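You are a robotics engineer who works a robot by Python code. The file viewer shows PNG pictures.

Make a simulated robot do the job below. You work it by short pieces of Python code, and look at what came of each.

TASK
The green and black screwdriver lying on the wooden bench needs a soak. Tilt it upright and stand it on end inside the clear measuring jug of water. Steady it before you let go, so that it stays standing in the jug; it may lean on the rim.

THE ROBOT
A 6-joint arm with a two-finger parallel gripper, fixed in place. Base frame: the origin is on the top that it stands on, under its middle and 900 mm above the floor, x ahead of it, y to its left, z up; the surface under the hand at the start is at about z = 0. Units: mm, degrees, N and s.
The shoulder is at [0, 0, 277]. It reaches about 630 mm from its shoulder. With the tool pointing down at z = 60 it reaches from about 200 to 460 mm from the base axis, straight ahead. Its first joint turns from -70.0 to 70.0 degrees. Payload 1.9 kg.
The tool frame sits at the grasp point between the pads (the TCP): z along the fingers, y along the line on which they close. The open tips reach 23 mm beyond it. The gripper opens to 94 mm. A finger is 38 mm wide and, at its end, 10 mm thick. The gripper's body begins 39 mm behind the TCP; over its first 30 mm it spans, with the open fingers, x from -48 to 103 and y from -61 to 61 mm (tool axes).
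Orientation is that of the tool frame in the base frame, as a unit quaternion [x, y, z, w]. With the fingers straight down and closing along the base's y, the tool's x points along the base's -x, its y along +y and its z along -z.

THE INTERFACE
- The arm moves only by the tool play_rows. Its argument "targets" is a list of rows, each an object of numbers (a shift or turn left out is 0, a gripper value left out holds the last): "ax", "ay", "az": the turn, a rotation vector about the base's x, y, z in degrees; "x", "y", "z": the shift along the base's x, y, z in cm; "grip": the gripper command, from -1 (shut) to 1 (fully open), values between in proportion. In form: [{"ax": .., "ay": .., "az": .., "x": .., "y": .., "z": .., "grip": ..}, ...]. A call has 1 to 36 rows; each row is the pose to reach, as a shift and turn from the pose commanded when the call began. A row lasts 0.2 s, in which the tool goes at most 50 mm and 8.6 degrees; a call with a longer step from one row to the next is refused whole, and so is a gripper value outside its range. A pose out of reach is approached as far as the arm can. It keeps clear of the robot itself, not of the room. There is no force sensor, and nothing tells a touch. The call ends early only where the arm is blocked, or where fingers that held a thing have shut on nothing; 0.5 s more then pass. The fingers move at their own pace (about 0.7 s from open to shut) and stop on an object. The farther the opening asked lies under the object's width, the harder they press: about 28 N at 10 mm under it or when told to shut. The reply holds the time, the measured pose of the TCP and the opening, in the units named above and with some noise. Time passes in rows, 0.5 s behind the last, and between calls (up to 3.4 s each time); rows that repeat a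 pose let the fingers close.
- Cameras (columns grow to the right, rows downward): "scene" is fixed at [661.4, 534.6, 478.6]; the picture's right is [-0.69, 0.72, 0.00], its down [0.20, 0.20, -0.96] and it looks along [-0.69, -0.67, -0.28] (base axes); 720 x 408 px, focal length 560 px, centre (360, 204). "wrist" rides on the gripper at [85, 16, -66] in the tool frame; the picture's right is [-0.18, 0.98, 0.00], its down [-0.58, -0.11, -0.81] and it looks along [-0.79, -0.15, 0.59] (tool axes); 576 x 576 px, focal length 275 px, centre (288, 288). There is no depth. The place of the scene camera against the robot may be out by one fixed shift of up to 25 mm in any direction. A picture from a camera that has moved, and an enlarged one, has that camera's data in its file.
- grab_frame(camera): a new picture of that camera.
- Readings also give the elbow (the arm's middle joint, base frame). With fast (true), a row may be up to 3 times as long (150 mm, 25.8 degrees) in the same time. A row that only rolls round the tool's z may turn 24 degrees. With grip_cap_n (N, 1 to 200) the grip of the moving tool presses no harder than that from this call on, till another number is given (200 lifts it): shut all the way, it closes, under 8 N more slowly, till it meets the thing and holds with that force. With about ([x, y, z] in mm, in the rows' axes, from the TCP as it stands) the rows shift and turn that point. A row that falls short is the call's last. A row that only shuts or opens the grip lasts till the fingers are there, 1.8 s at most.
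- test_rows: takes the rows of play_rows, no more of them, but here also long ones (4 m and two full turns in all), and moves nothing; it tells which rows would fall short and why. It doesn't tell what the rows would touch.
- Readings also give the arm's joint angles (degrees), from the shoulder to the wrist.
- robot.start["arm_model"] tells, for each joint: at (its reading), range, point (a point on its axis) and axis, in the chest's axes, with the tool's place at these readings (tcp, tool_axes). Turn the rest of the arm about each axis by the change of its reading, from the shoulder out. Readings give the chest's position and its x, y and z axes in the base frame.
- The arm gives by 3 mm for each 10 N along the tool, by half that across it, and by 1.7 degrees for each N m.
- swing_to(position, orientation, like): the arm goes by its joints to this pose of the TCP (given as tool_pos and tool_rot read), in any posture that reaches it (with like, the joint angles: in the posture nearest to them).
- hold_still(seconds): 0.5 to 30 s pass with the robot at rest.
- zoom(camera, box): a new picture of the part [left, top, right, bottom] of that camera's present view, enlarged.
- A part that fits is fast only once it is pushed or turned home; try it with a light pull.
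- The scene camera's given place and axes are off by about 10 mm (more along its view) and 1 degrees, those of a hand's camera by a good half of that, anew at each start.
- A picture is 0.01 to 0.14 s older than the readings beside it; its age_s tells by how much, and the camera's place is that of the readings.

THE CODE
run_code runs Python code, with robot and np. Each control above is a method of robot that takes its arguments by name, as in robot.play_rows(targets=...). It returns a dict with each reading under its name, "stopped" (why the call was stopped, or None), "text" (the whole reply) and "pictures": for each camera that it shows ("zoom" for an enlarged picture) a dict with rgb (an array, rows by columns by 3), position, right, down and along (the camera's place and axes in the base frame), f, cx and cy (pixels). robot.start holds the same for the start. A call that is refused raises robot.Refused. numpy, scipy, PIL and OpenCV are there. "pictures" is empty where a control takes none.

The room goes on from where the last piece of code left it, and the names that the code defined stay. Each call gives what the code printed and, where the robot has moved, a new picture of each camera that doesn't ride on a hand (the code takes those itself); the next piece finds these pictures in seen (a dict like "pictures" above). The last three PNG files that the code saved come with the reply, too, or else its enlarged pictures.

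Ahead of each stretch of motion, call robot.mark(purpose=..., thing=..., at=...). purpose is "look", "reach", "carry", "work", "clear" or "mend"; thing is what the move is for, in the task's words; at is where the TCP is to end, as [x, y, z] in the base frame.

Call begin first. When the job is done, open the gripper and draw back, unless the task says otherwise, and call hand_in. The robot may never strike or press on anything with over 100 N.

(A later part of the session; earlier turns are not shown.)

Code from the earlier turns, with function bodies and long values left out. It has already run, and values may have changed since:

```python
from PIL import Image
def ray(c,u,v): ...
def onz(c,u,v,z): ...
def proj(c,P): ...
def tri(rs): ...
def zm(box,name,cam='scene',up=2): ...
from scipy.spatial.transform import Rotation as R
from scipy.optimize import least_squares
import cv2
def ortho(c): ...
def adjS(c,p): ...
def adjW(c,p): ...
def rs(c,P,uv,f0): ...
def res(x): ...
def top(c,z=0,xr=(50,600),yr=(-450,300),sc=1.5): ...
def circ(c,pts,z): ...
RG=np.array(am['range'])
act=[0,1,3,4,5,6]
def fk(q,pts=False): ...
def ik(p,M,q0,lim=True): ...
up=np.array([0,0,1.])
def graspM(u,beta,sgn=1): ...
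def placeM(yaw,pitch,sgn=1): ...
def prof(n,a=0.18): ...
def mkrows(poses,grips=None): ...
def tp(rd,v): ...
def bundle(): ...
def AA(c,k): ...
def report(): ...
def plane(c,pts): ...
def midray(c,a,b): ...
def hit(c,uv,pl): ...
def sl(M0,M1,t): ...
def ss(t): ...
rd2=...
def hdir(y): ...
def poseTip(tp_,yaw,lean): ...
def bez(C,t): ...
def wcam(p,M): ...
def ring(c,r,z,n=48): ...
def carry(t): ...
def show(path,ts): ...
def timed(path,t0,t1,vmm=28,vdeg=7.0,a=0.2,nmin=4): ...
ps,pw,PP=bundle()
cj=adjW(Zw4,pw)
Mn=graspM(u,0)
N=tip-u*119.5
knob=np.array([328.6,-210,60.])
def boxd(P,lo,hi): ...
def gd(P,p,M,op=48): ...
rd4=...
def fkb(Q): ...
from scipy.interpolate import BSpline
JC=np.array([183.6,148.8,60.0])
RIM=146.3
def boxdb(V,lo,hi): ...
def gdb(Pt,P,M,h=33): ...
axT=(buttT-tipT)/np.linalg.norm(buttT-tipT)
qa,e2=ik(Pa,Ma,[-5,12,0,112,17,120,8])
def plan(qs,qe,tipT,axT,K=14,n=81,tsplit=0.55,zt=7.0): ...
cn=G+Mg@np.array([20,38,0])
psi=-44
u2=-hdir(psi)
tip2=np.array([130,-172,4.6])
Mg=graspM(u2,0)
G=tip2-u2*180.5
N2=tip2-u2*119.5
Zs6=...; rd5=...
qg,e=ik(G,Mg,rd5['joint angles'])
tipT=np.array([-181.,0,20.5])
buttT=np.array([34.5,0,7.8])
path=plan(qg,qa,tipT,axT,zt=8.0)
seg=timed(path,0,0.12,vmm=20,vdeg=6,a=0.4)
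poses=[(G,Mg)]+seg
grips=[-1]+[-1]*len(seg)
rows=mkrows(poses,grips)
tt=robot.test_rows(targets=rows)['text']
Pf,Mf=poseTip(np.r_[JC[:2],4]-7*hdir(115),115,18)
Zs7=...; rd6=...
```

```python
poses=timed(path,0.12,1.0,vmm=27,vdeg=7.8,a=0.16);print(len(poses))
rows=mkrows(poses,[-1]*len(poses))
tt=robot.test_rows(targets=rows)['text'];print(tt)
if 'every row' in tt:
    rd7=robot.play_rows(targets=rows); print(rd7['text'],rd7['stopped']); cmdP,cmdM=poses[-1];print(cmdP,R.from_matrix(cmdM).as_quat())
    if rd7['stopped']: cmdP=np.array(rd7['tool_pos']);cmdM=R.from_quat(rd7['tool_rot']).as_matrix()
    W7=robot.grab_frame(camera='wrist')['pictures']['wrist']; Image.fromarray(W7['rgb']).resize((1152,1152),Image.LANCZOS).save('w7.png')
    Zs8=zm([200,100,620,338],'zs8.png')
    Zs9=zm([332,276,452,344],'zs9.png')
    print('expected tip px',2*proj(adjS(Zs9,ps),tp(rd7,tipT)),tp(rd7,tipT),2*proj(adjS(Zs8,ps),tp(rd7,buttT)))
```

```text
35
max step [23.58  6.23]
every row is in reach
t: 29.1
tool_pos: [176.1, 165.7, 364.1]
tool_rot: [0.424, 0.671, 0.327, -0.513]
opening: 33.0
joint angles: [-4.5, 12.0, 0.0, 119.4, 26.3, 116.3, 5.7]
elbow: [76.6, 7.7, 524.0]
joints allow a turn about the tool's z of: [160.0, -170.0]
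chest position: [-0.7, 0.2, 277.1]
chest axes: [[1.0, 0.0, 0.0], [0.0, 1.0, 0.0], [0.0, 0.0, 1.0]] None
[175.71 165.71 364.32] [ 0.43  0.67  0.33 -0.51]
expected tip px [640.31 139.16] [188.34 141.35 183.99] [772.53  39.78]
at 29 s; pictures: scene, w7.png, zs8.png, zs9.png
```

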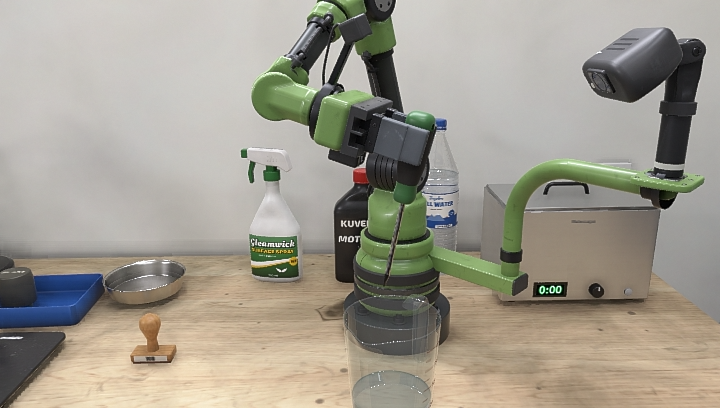

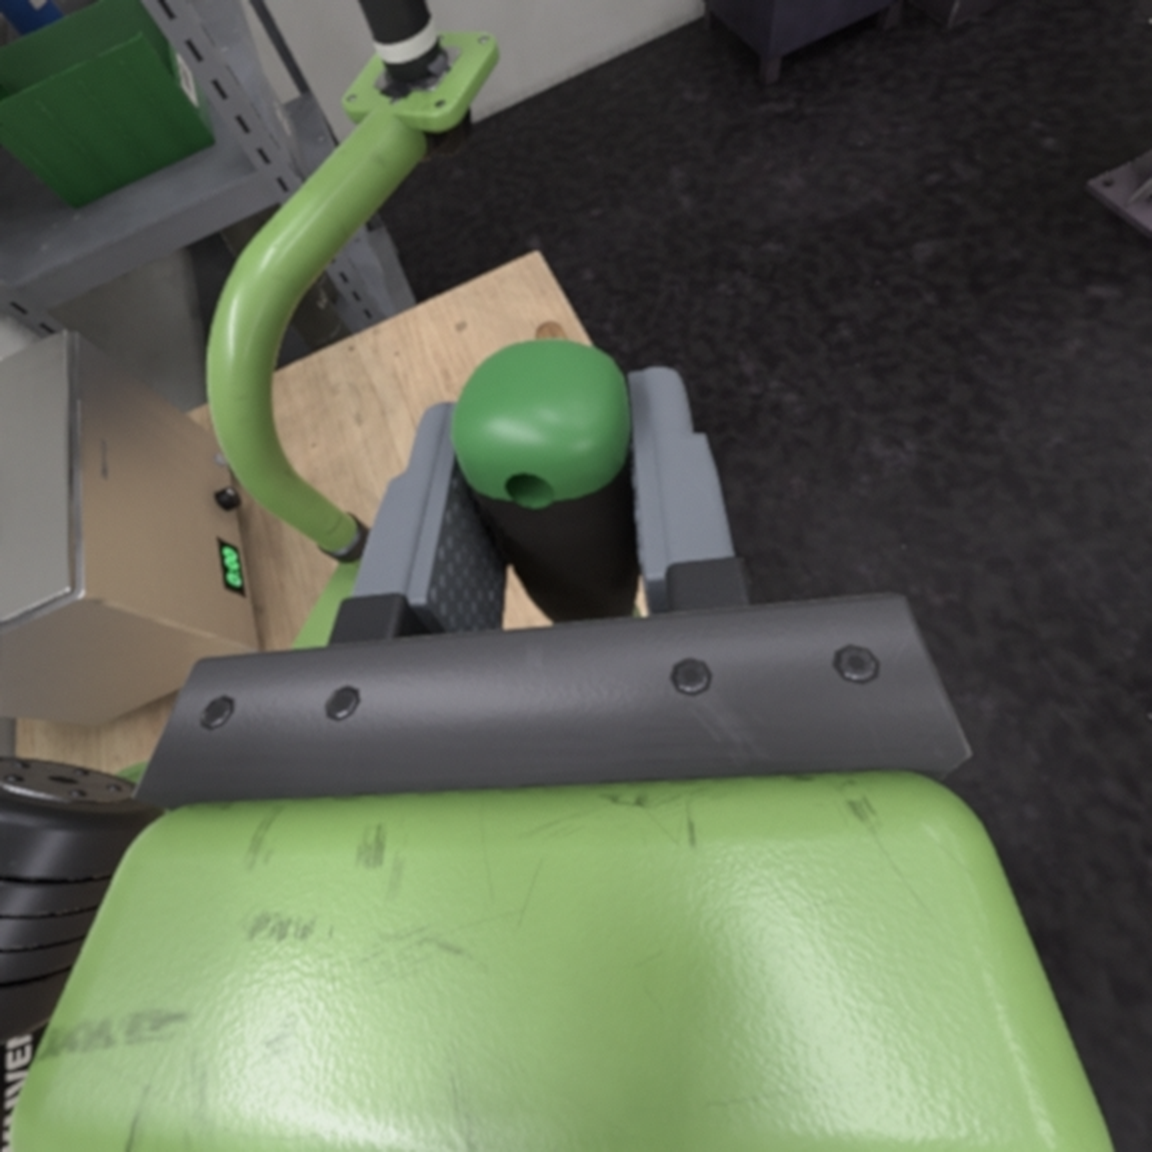

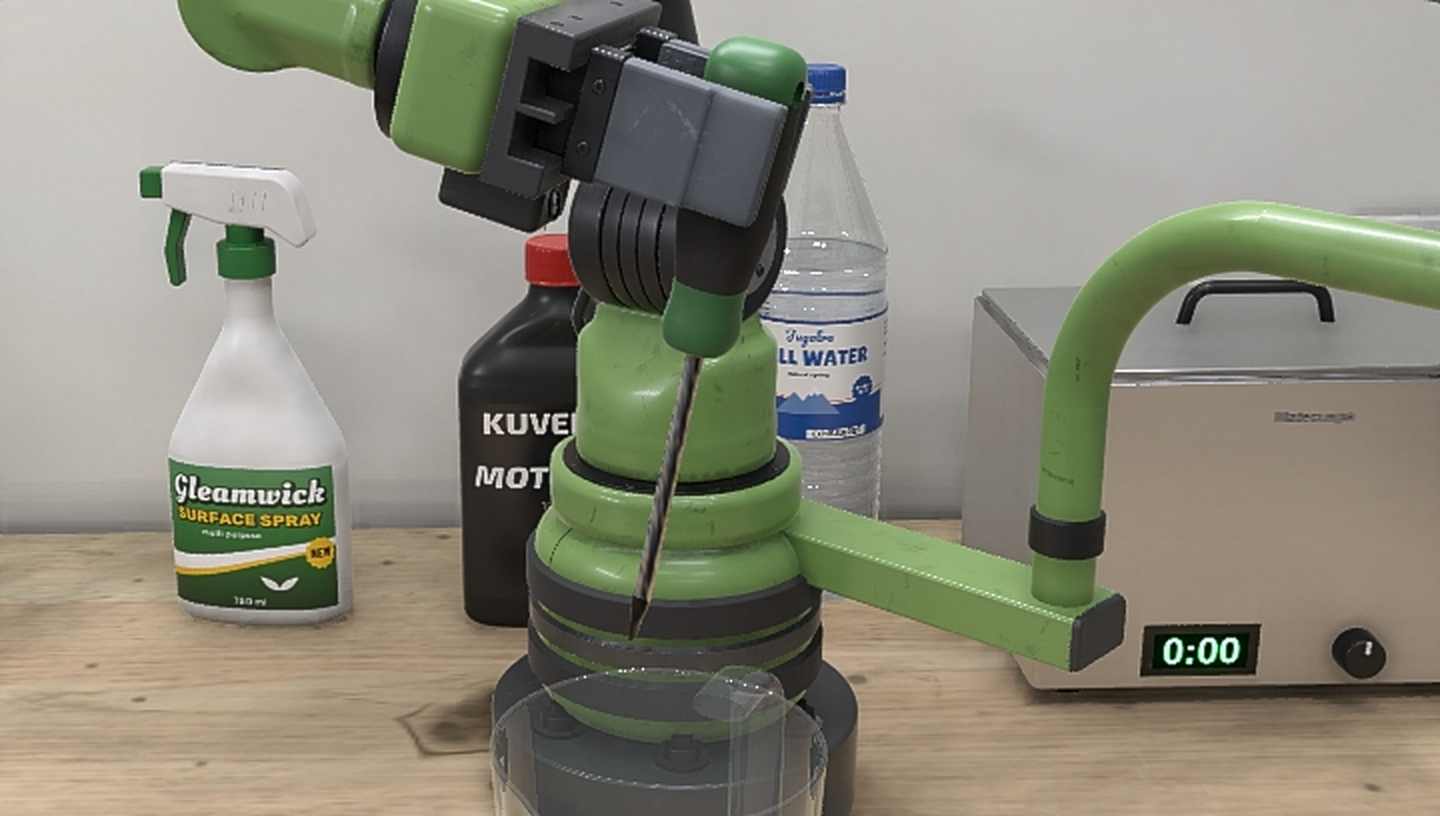

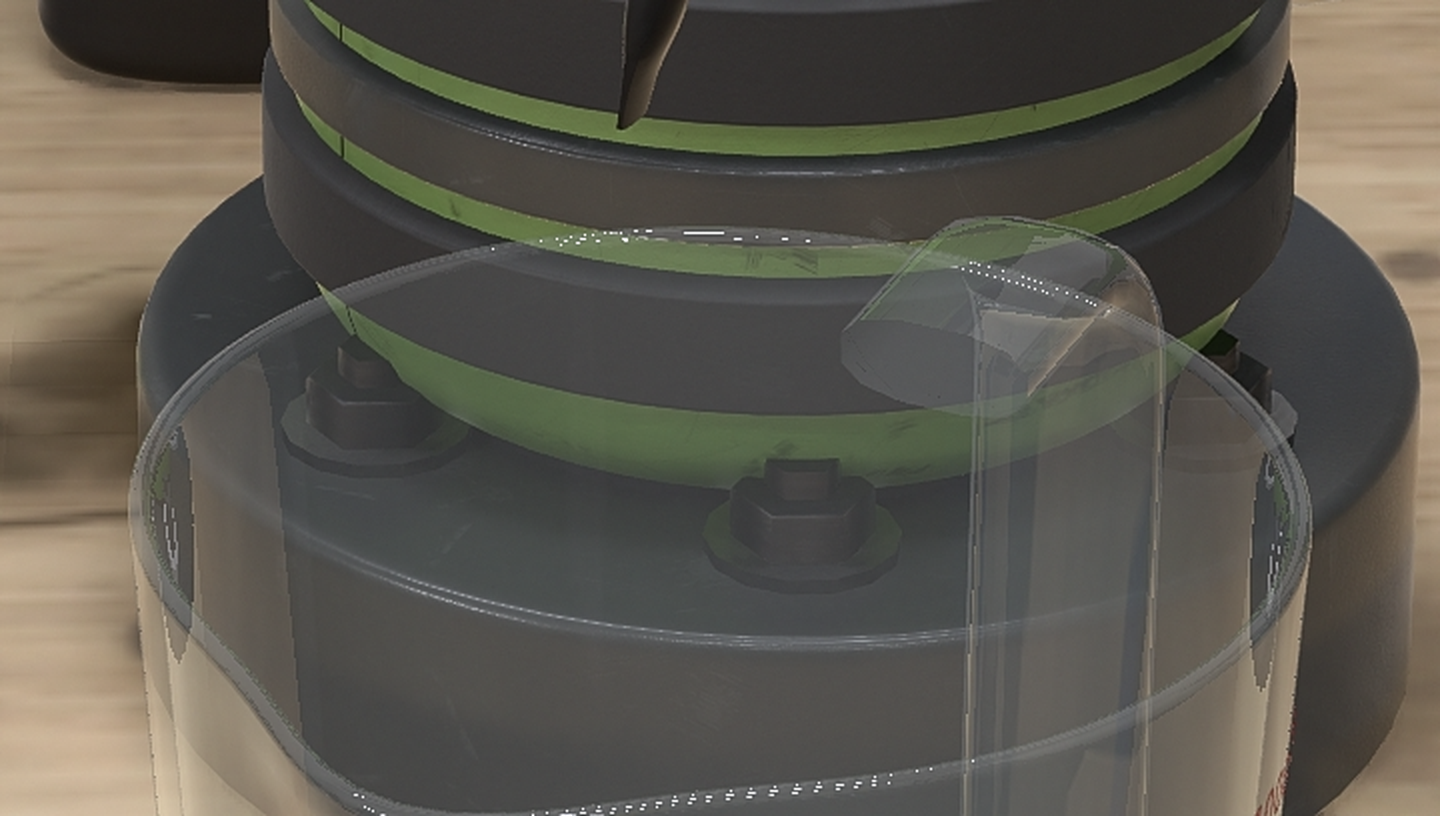

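```python
M7=R.from_quat(rd7['tool_rot']).as_matrix();P7=np.array(rd7['tool_pos'])
T7=hit(adjS(Zs9,ps),(627,125),(M7[:,1],P7));print(T7,M7.T@(T7-P7),cmdM.T@(T7-cmdP))
M6=R.from_quat(rd6['tool_rot']).as_matrix();P6=np.array(rd6['tool_pos']);print(M6.T@(hit(adjS(Zs7,ps),(1238,411),(M6[:,1],P6))-P6))
for z in (0,2,3,4,5,6): print('floor',z,circ(cj,[(580,192),(640,175),(720,179),(800,197),(900,237),(1000,301),(1042,358)],z))
print('base',circ(cj,[(566,180),(610,160),(700,158),(800,180),(900,222),(1000,285),(1052,350)],0))
tipT=np.array([-180.5,0,20.0]);axT=(buttT-tipT)/np.linalg.norm(buttT-tipT);b0=np.degrees(np.arctan2(-axT[2],axT[0]));L=np.linalg.norm(buttT-tipT)
def clear(p,M,op=33):
    V=(np.vstack([ring(JC,57.5,RIM,360),ring(JC,60,RIM,360)])-p)@M
    d=(V-tipT)@axT;rad=np.linalg.norm(V-tipT-d[:,None]*axT,axis=1)-np.interp(L-d,[0,16,52,65,80,98,105],[12,16,16,15,12,13,10])
    Va=V.copy();Va[:,1]=abs(Va[:,1])
    return dict(handle=rad.min().round(1),finger=boxdb(Va,(-19,op/2,-39),(19,op/2+14,23)).min().round(1),body=boxdb(V,(-26,-61,-100),(26,61,-39)).min().round(1),box=boxdb(V,(-48,-25,-85),(0,25,-39)).min().round(1),boxwide=boxdb(V,(-48,-61,-85),(0,61,-39)).min().round(1))
for off,lean in ((-4,17.5),(-7,18),(-7,18.7),(-10,19.7)):
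    p,M=poseTip(np.r_[JC[:2],3]+off*hdir(115),115,lean);print(off,lean,p,clear(p,M),clear(p,M,60),ik(p,M,rd7['joint angles']))
```

```text
[188.93 140.09 185.34] [-180.06   -0.     18.81] [-180.21    1.15   19.67]
[-182.15    0.     20.75]
floor 0 (array([179.28, 155.78,  49.08]), np.float64(0.30213679454502795))
floor 2 (array([180.7 , 151.45,  48.65]), np.float64(0.2994754782999749))
floor 3 (array([181.41, 149.29,  48.43]), np.float64(0.2981448197433352))
floor 4 (array([182.12, 147.12,  48.21]), np.float64(0.29681416100694946))
floor 5 (array([182.83, 144.96,  48.  ]), np.float64(0.29548350320076366))
floor 6 (array([183.55, 142.79,  47.78]), np.float64(0.2941528452794202))
base (array([181.88, 150.93,  50.59]), np.float64(0.5952239156907595))
-4 17.5 [166.17 186.18 178.88] {'handle': np.float64(0.2), 'finger': np.float64(6.7), 'body': np.float64(22.1), 'box': np.float64(15.2), 'boxwide': np.float64(1.5)} {'handle': np.float64(0.2), 'finger': np.float64(7.5), 'body': np.float64(22.1), 'box': np.float64(15.2), 'boxwide': np.float64(1.5)} (array([-10.88,  45.86,   0.  , 131.21,  50.98,  82.95, -20.83]), np.float64(1.4821952183129905e-13))
-7 18 [166.79 184.85 178.48] {'handle': np.float64(1.6), 'finger': np.float64(6.1), 'body': np.float64(22.1), 'box': np.float64(14.9), 'boxwide': np.float64(1.6)} {'handle': np.float64(1.6), 'finger': np.float64(6.5), 'body': np.float64(22.1), 'box': np.float64(14.9), 'boxwide': np.float64(1.6)} (array([-10.66,  45.63,   0.  , 131.19,  50.83,  82.42, -20.37]), np.float64(1.860028307403591e-13))
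-7 18.7 [165.89 186.79 177.89] {'handle': np.float64(-0.3), 'finger': np.float64(5.4), 'body': np.float64(22.1), 'box': np.float64(16.0), 'boxwide': np.float64(1.7)} {'handle': np.float64(-0.3), 'finger': np.float64(6.4), 'body': np.float64(22.1), 'box': np.float64(16.0), 'boxwide': np.float64(1.7)} (array([-11.34,  45.27,   0.  , 131.46,  51.76,  81.52, -19.91]), np.float64(2.902225587410116e-13))
-10 19.7 [165.87 186.83 177.01] {'handle': np.float64(-0.3), 'finger': np.float64(4.2), 'body': np.float64(22.0), 'box': np.float64(16.5), 'boxwide': np.float64(1.7)} {'handle': np.float64(-0.3), 'finger': np.float64(5.3), 'body': np.float64(22.0), 'box': np.float64(16.5), 'boxwide': np.float64(1.7)} (array([-11.62,  44.8 ,   0.  , 131.62,  52.28,  80.34, -19.14]), np.float64(6.807911673095523e-13))
at 29 s; pictures: none, as the robot has not moved
```

```python
JC=np.array([183.2,149.0,60.]);h=hdir(115)
T0_=cmdP+cmdM@tipT;T1_=np.r_[JC[:2],8.0]-6*h
poses=[poseTip(T0_+(T1_-T0_)*t,115,12+(17.7-12)*t) for t in prof(15,0.35)]
print([clear(*pm) for pm in poses[-6:]])
rows=mkrows(poses,[-1]*len(poses))
tt=robot.test_rows(targets=rows)['text'];print(tt)
if 'every row' in tt:
    rd8=robot.play_rows(targets=rows); print(rd8['text'],rd8['stopped']); cmdP,cmdM=poses[-1];print(cmdP,R.from_matrix(cmdM).as_quat())
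    if rd8['stopped']: cmdP=np.array(rd8['tool_pos']);cmdM=R.from_quat(rd8['tool_rot']).as_matrix()
    W8=robot.grab_frame(camera='wrist')['pictures']['wrist']; Image.fromarray(W8['rgb']).resize((1152,1152),Image.LANCZOS).save('w8.png')
    Zs10=zm([245,238,545,408],'zs10.png')
    Zs11=zm([332,286,452,354],'zs11.png')
    print('tip',tp(rd8,tipT),clear(np.array(rd8['tool_pos']),R.from_quat(rd8['tool_rot']).as_matrix()))
```

```text
[{'handle': np.float64(26.1), 'finger': np.float64(58.6), 'body': np.float64(72.7), 'box': np.float64(58.2), 'boxwide': np.float64(51.9)}, {'handle': np.float64(17.4), 'finger': np.float64(41.7), 'body': np.float64(56.3), 'box': np.float64(44.5), 'boxwide': np.float64(35.7)}, {'handle': np.float64(12.6), 'finger': np.float64(27.5), 'body': np.float64(42.6), 'box': np.float64(32.7), 'boxwide': np.float64(22.0)}, {'handle': np.float64(6.9), 'finger': np.float64(17.7), 'body': np.float64(33.1), 'box': np.float64(24.5), 'boxwide': np.float64(12.5)}, {'handle': np.float64(4.0), 'finger': np.float64(12.6), 'body': np.float64(28.2), 'box': np.float64(20.3), 'boxwide': np.float64(7.6)}, {'handle': np.float64(3.4), 'finger': np.float64(11.5), 'body': np.float64(27.1), 'box': np.float64(19.4), 'boxwide': np.float64(6.5)}]
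max step [17.62  0.55]
every row is in reach
t: 32.5
tool_pos: [167.1, 184.8, 183.4]
tool_rot: [0.44, 0.696, 0.304, -0.479]
opening: 33.0
joint angles: [-10.6, 44.6, 0.0, 131.2, 49.9, 83.3, -19.7]
elbow: [196.4, 35.6, 444.3]
joints allow a turn about the tool's z of: [190.0, -150.0]
chest position: [-0.7, 0.2, 277.1]
chest axes: [[1.0, 0.0, 0.0], [0.0, 1.0, 0.0], [0.0, 0.0, 1.0]] None
[166.36 185.12 183.72] [ 0.44  0.69  0.3  -0.48]
tip [186.88 143.7    7.62] {'handle': np.float64(3.8), 'finger': np.float64(11.1), 'body': np.float64(26.6), 'box': np.float64(18.6), 'boxwide': np.float64(6.0)}
at 32 s; pictures: scene, w8.png, zs10.png, zs11.png
```

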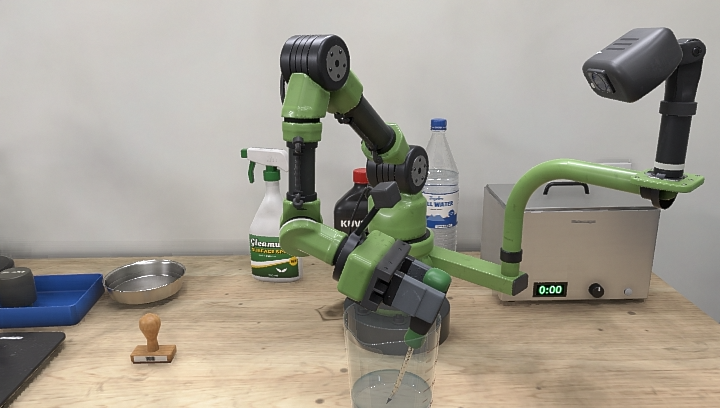

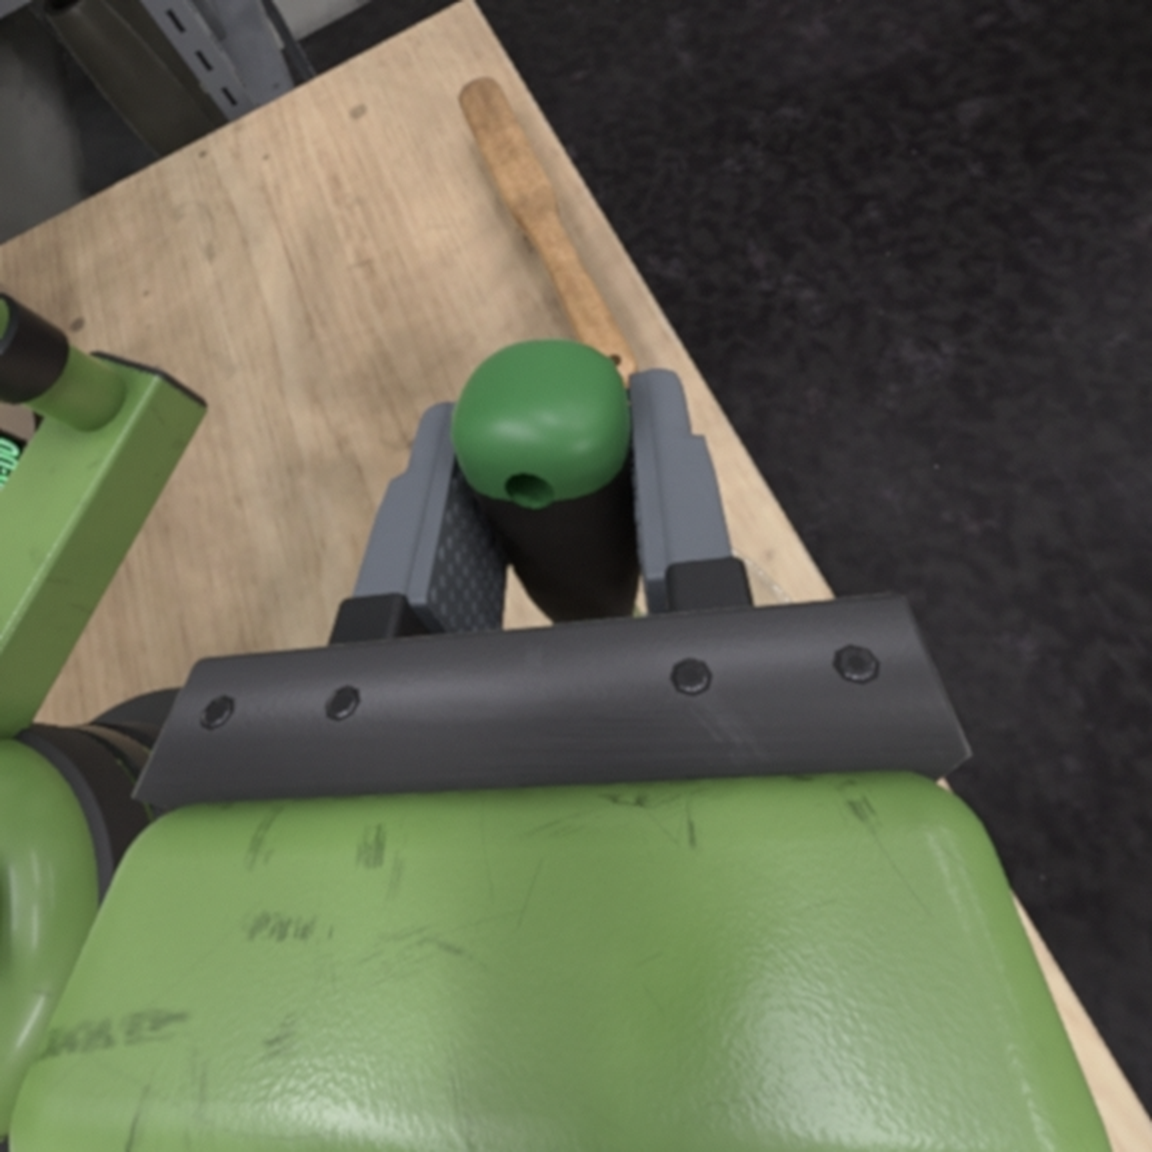

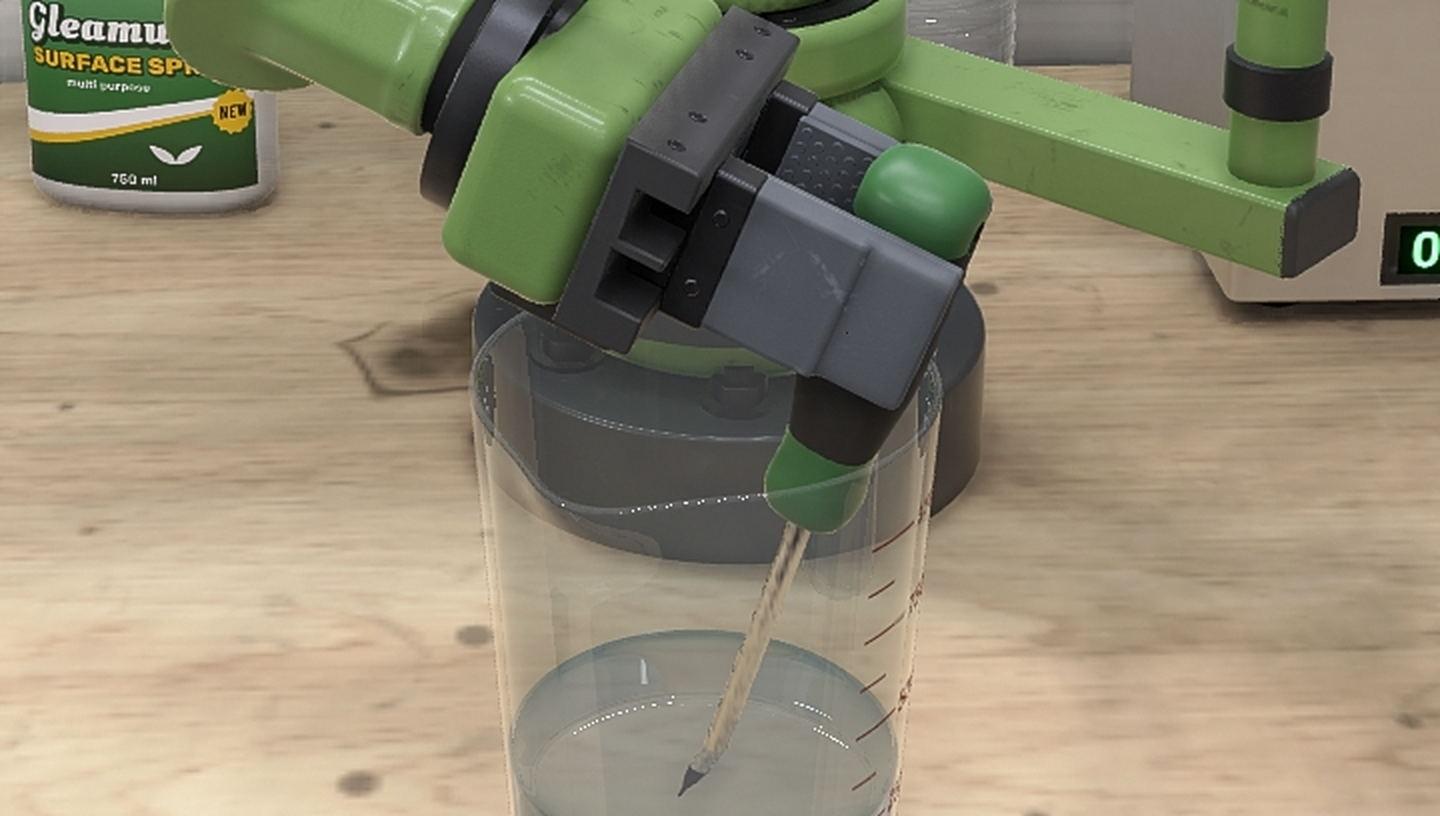

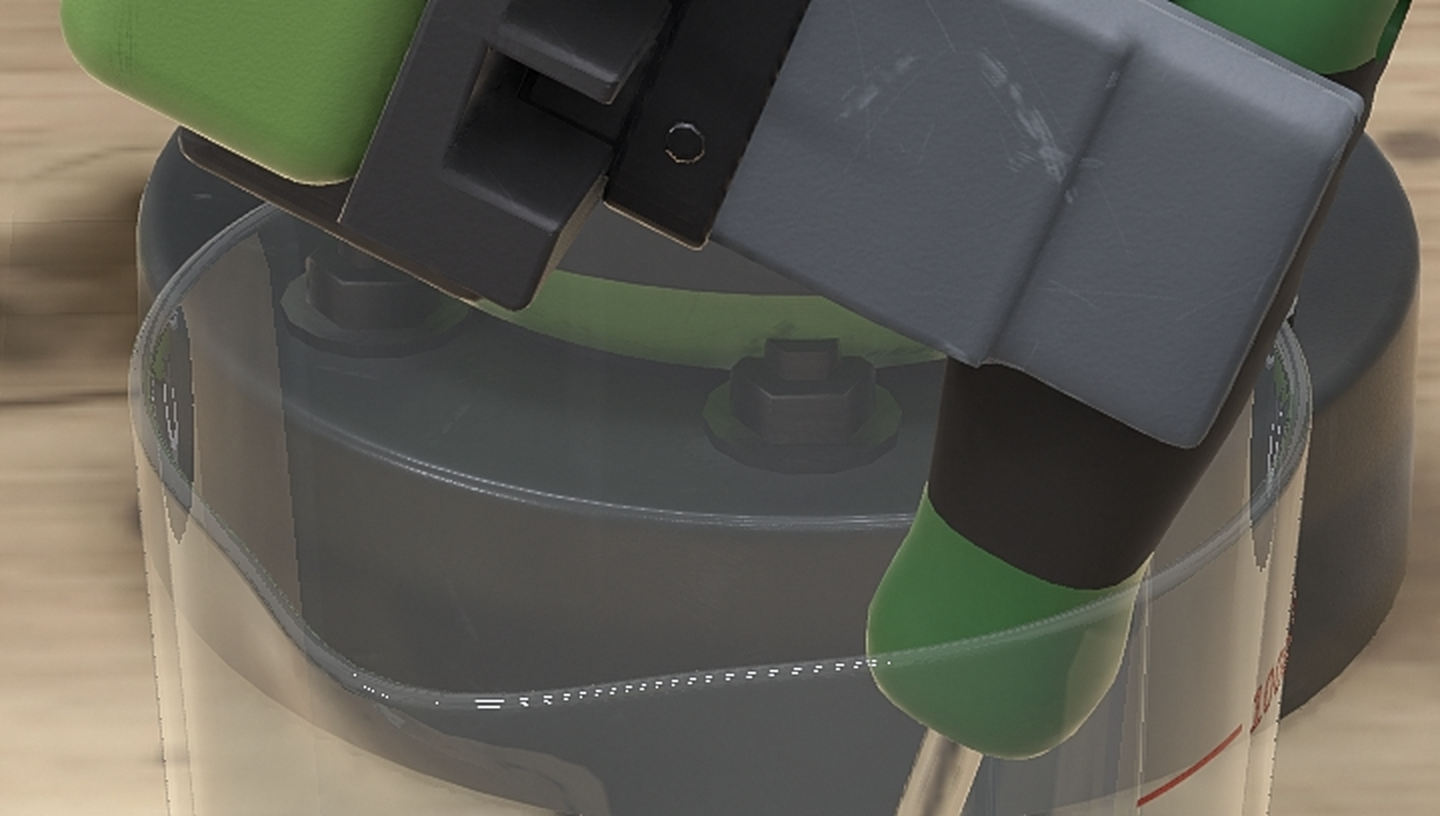

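```python
c=adjS(Zs11,ps);M8=R.from_quat(rd8['tool_rot']).as_matrix();P8=np.array(rd8['tool_pos']);pl=(M8[:,1],P8)
for uv in [(1332,205),(1280,330),(1255,378),(1225,430),(1185,495),(1152,555)]:
    X=hit(c,uv,pl); pr,dr=ray(c,uv[0]/2,uv[1]/2); a=M8@axT; n=np.cross(a,dr);n/=np.linalg.norm(n)
    print(uv,'h',round((X-np.r_[JC[:2],0])@h,1),'z',X[2].round(1),'dist from model axis',round((pr-(P8+M8@tipT))@n,1))
for uv in [(946,365),(927,490)]:
    pr,dr=ray(c,uv[0]/2,uv[1]/2); n=np.cross(a,dr);n/=np.linalg.norm(n);print(uv,round((pr-(P8+M8@tipT))@n,1))
print('inner rim',circ(c,[(150,385),(1291,400),(1190,558),(1095,603),(255,228),(1265,490)],RIM))
im=cv2.resize(Zs11['rgb'],None,fx=2,fy=2,interpolation=cv2.INTER_CUBIC)
for rr in (57.5,60): cv2.polylines(im,[(2*proj(c,ring(JC,rr,RIM,120))).astype(np.int32)],True,(255,255,0),1)
cv2.circle(im,tuple(int(v) for v in 2*proj(c,np.r_[JC[:2],RIM]+57.5*h)),5,(255,0,0),2)
Image.fromarray(im).save('ov.png')
im=cv2.resize(W8['rgb'],None,fx=2,fy=2,interpolation=cv2.INTER_CUBIC)
for rr in (57.5,60):
    for q_ in (2*proj(adjW(W8,pw),ring(JC,rr,RIM,90))).astype(int): cv2.circle(im,tuple(int(v) for v in q_),1,(255,0,0),-1)
Image.fromarray(im[450:750,450:900]).resize((1350,900),Image.LANCZOS).save('ov2.png')
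```

```text
(1332, 205) h 60.8 z 173.9 dist from model axis -13.7
(1280, 330) h 56.1 z 159.6 dist from model axis -13.5
(1255, 378) h 53.8 z 154.0 dist from model axis -13.0
(1225, 430) h 51.0 z 147.9 dist from model axis -12.2
(1185, 495) h 47.2 z 140.1 dist from model axis -10.9
(1152, 555) h 44.0 z 132.8 dist from model axis -10.1
(946, 365) 15.6
(927, 490) 12.9
inner rim (array([184.64, 148.86,  57.46]), np.float64(0.37230902516296993))
at 32 s; pictures: ov.png, ov2.png
```

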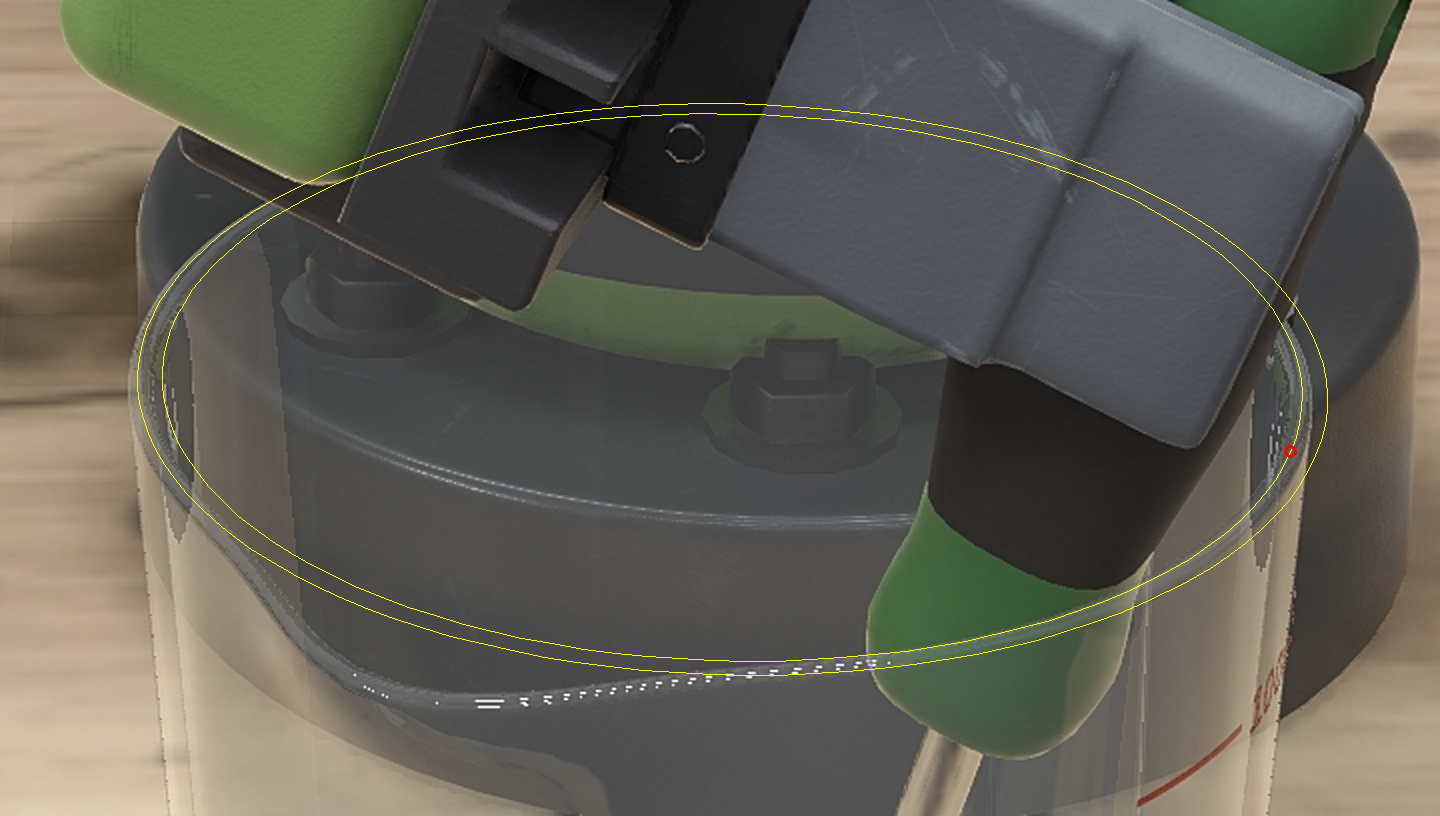

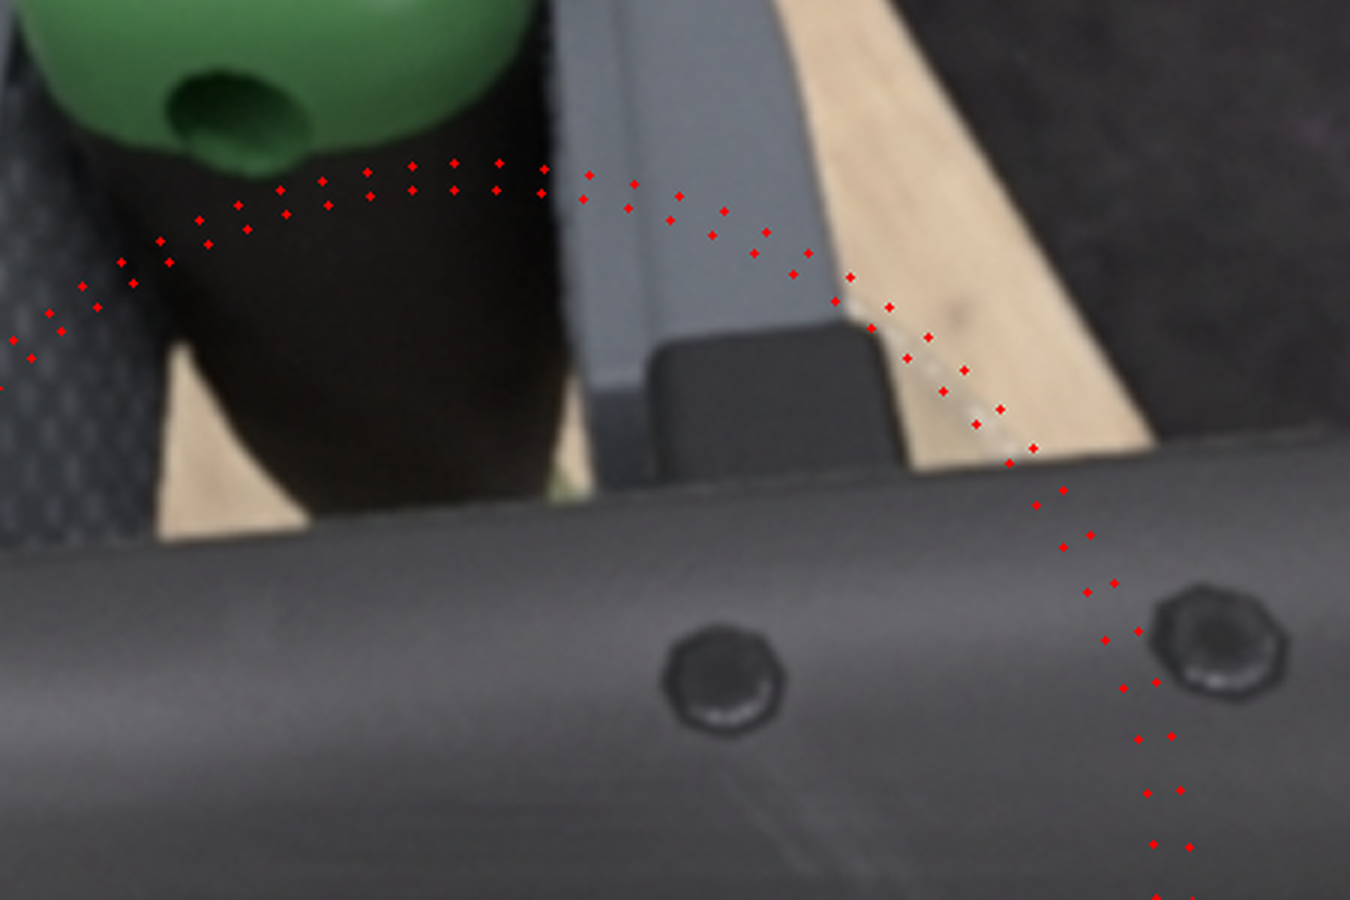

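```python
poses=[poseTip(T1_-up*5.6*t,115,17.7+1.45*t) for t in prof(5,0.4)];poses+=[poses[-1]]
print(clear(*poses[-1]))
rows=mkrows(poses,[-1]*len(poses))
rd9=robot.play_rows(targets=rows); print(rd9['text'],rd9['stopped']); cmdP,cmdM=poses[-1];print(cmdP,R.from_matrix(cmdM).as_quat().round(3).tolist())
if rd9['stopped']: cmdP=np.array(rd9['tool_pos']);cmdM=R.from_quat(rd9['tool_rot']).as_matrix()
W9=robot.grab_frame(camera='wrist')['pictures']['wrist']; Image.fromarray(W9['rgb']).resize((1152,1152),Image.LANCZOS).save('w9.png')
Zs12=zm([332,286,452,354],'zs12.png')
Zs13=zm([332,340,452,408],'zs13.png')
print('tip',tp(rd9,tipT))
```

```text
{'handle': np.float64(-2.7), 'finger': np.float64(4.3), 'body': np.float64(21.4), 'box': np.float64(16.6), 'boxwide': np.float64(1.1)}
max step [2.52 0.45]
t: 33.7
tool_pos: [165.6, 188.0, 181.0]
tool_rot: [0.444, 0.701, 0.299, -0.471]
opening: 33.0
joint angles: [-11.7, 44.7, 0.0, 131.5, 51.8, 81.5, -19.4]
elbow: [193.3, 40.3, 441.5]
joints allow a turn about the tool's z of: [190.0, -150.0]
chest position: [-0.7, 0.2, 277.1]
chest axes: [[1.0, 0.0, 0.0001], [0.0, 1.0, 0.0001], [-0.0001, -0.0001, 1.0]] None
[164.48 189.14 176.9 ] [0.446, 0.701, 0.299, -0.469]
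tip [186.92 143.22   6.3 ]
at 34 s; pictures: scene, w9.png, zs12.png, zs13.png
```

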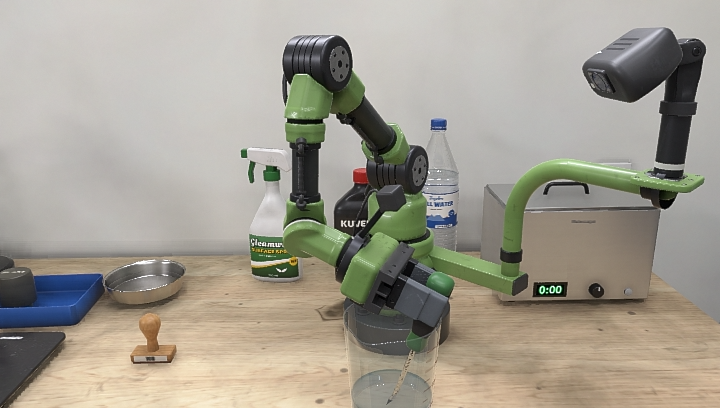

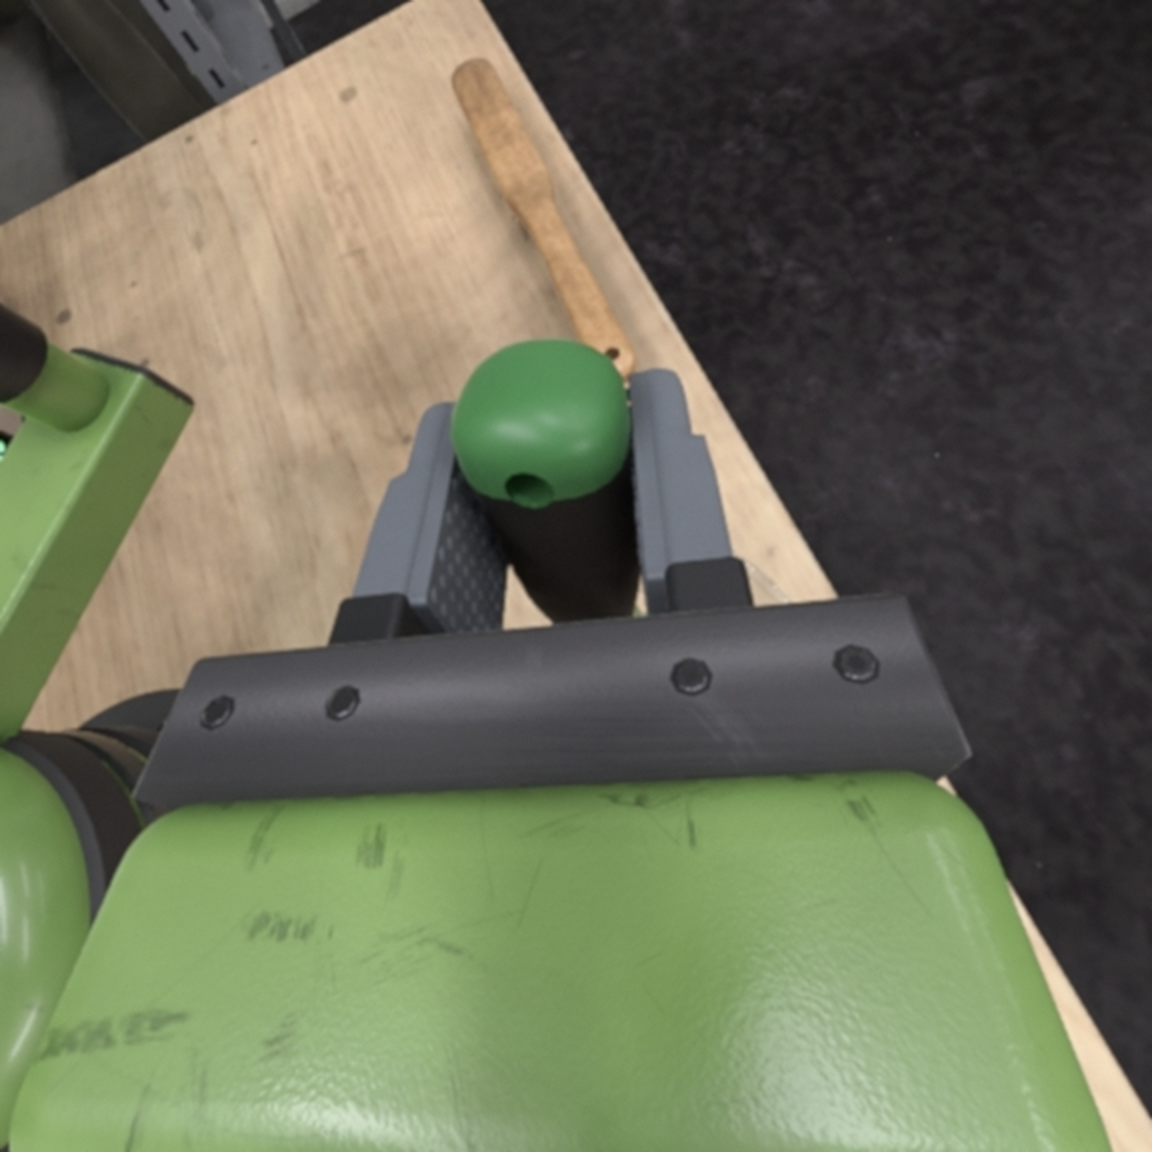

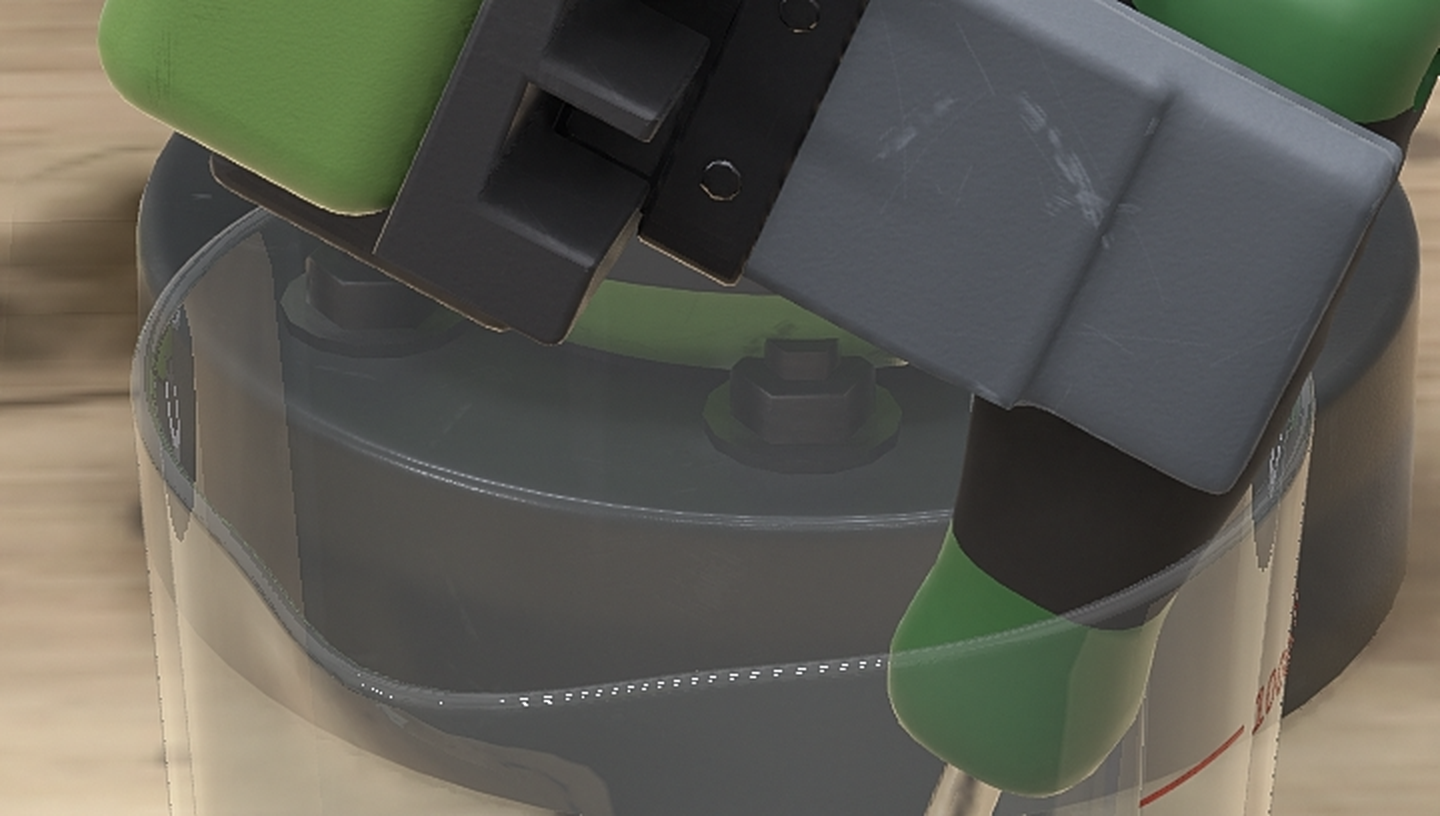

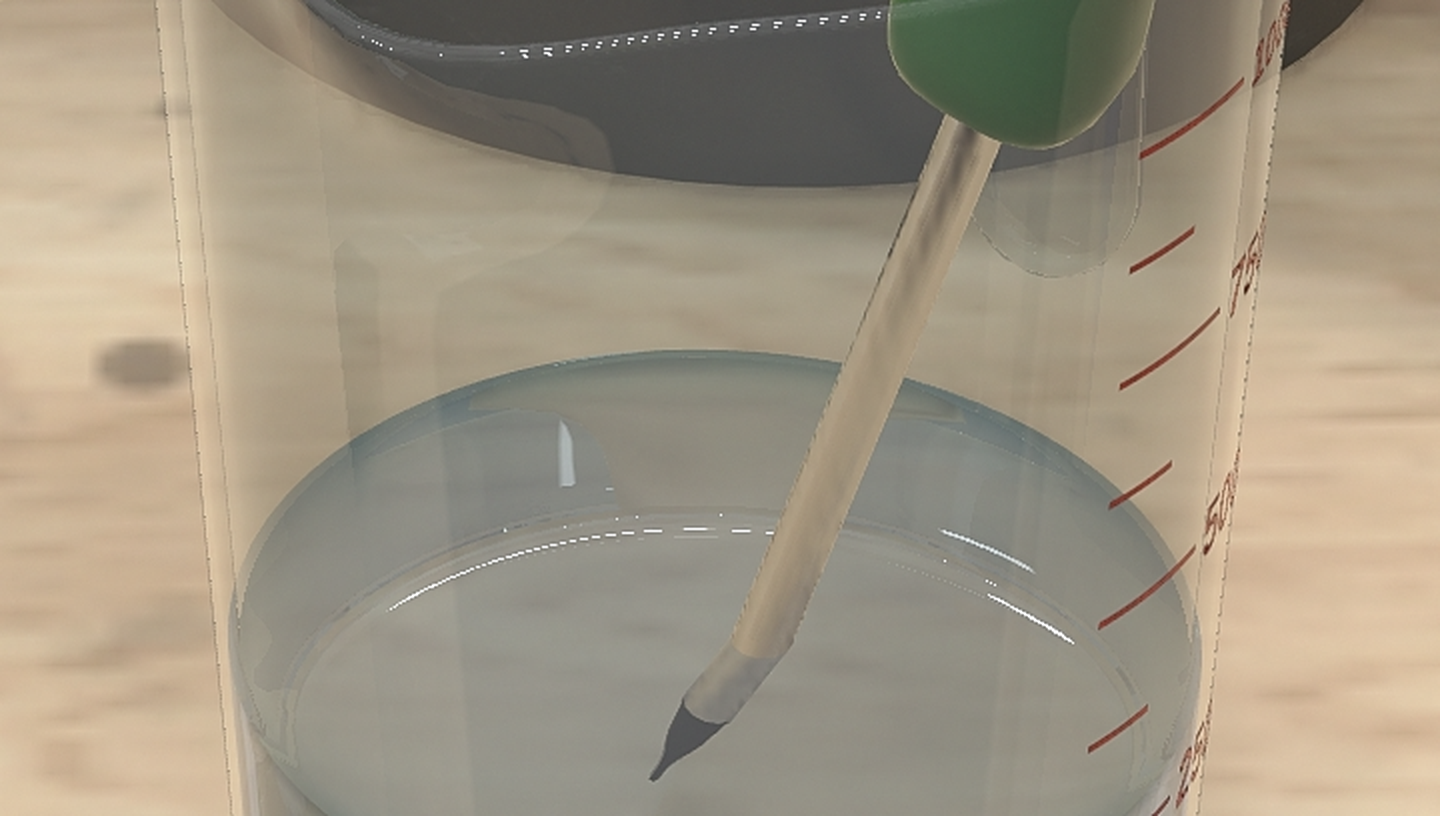

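```python
Pr=cmdP+0.8*(np.array(rd9['tool_pos'])-cmdP)
Pout=Pr-70*cmdM[:,2]+up*65
poses=[(cmdP+(Pr-cmdP)*t,cmdM) for t in (0.5,1,1,1,1)];grips=[-1,-1,-1,-0.2,0.0]
rows=mkrows(poses,grips)
robot.mark(purpose='clear',thing='green and black screwdriver',at=[float(v) for v in Pout])
rd10=robot.play_rows(targets=rows); print(rd10['text'],rd10['stopped']); cmdP,cmdM=poses[-1];print(cmdP)
if rd10['stopped']: cmdP=np.array(rd10['tool_pos']);cmdM=R.from_quat(rd10['tool_rot']).as_matrix()
W10=robot.grab_frame(camera='wrist')['pictures']['wrist']; Image.fromarray(W10['rgb']).resize((1152,1152),Image.LANCZOS).save('w10.png')
Zs14=zm([245,238,545,408],'zs14.png')
Zs15=zm([332,340,452,408],'zs15.png')
```

```text
max step [1.76 0.  ]
t: 35.2
tool_pos: [165.7, 187.9, 181.1]
tool_rot: [0.443, 0.704, 0.297, -0.469]
opening: 47.2
joint angles: [-11.8, 44.4, 0.0, 131.6, 51.9, 81.0, -19.1]
elbow: [194.4, 42.9, 446.1]
joints allow a turn about the tool's z of: [190.0, -150.0]
chest position: [-0.7, 0.2, 277.1]
chest axes: [[1.0, 0.0, 0.0], [0.0, 1.0, 0.0], [0.0, 0.0, 1.0]] None
[165.38 188.23 180.18]
at 35 s; pictures: scene, w10.png, zs14.png, zs15.png
```

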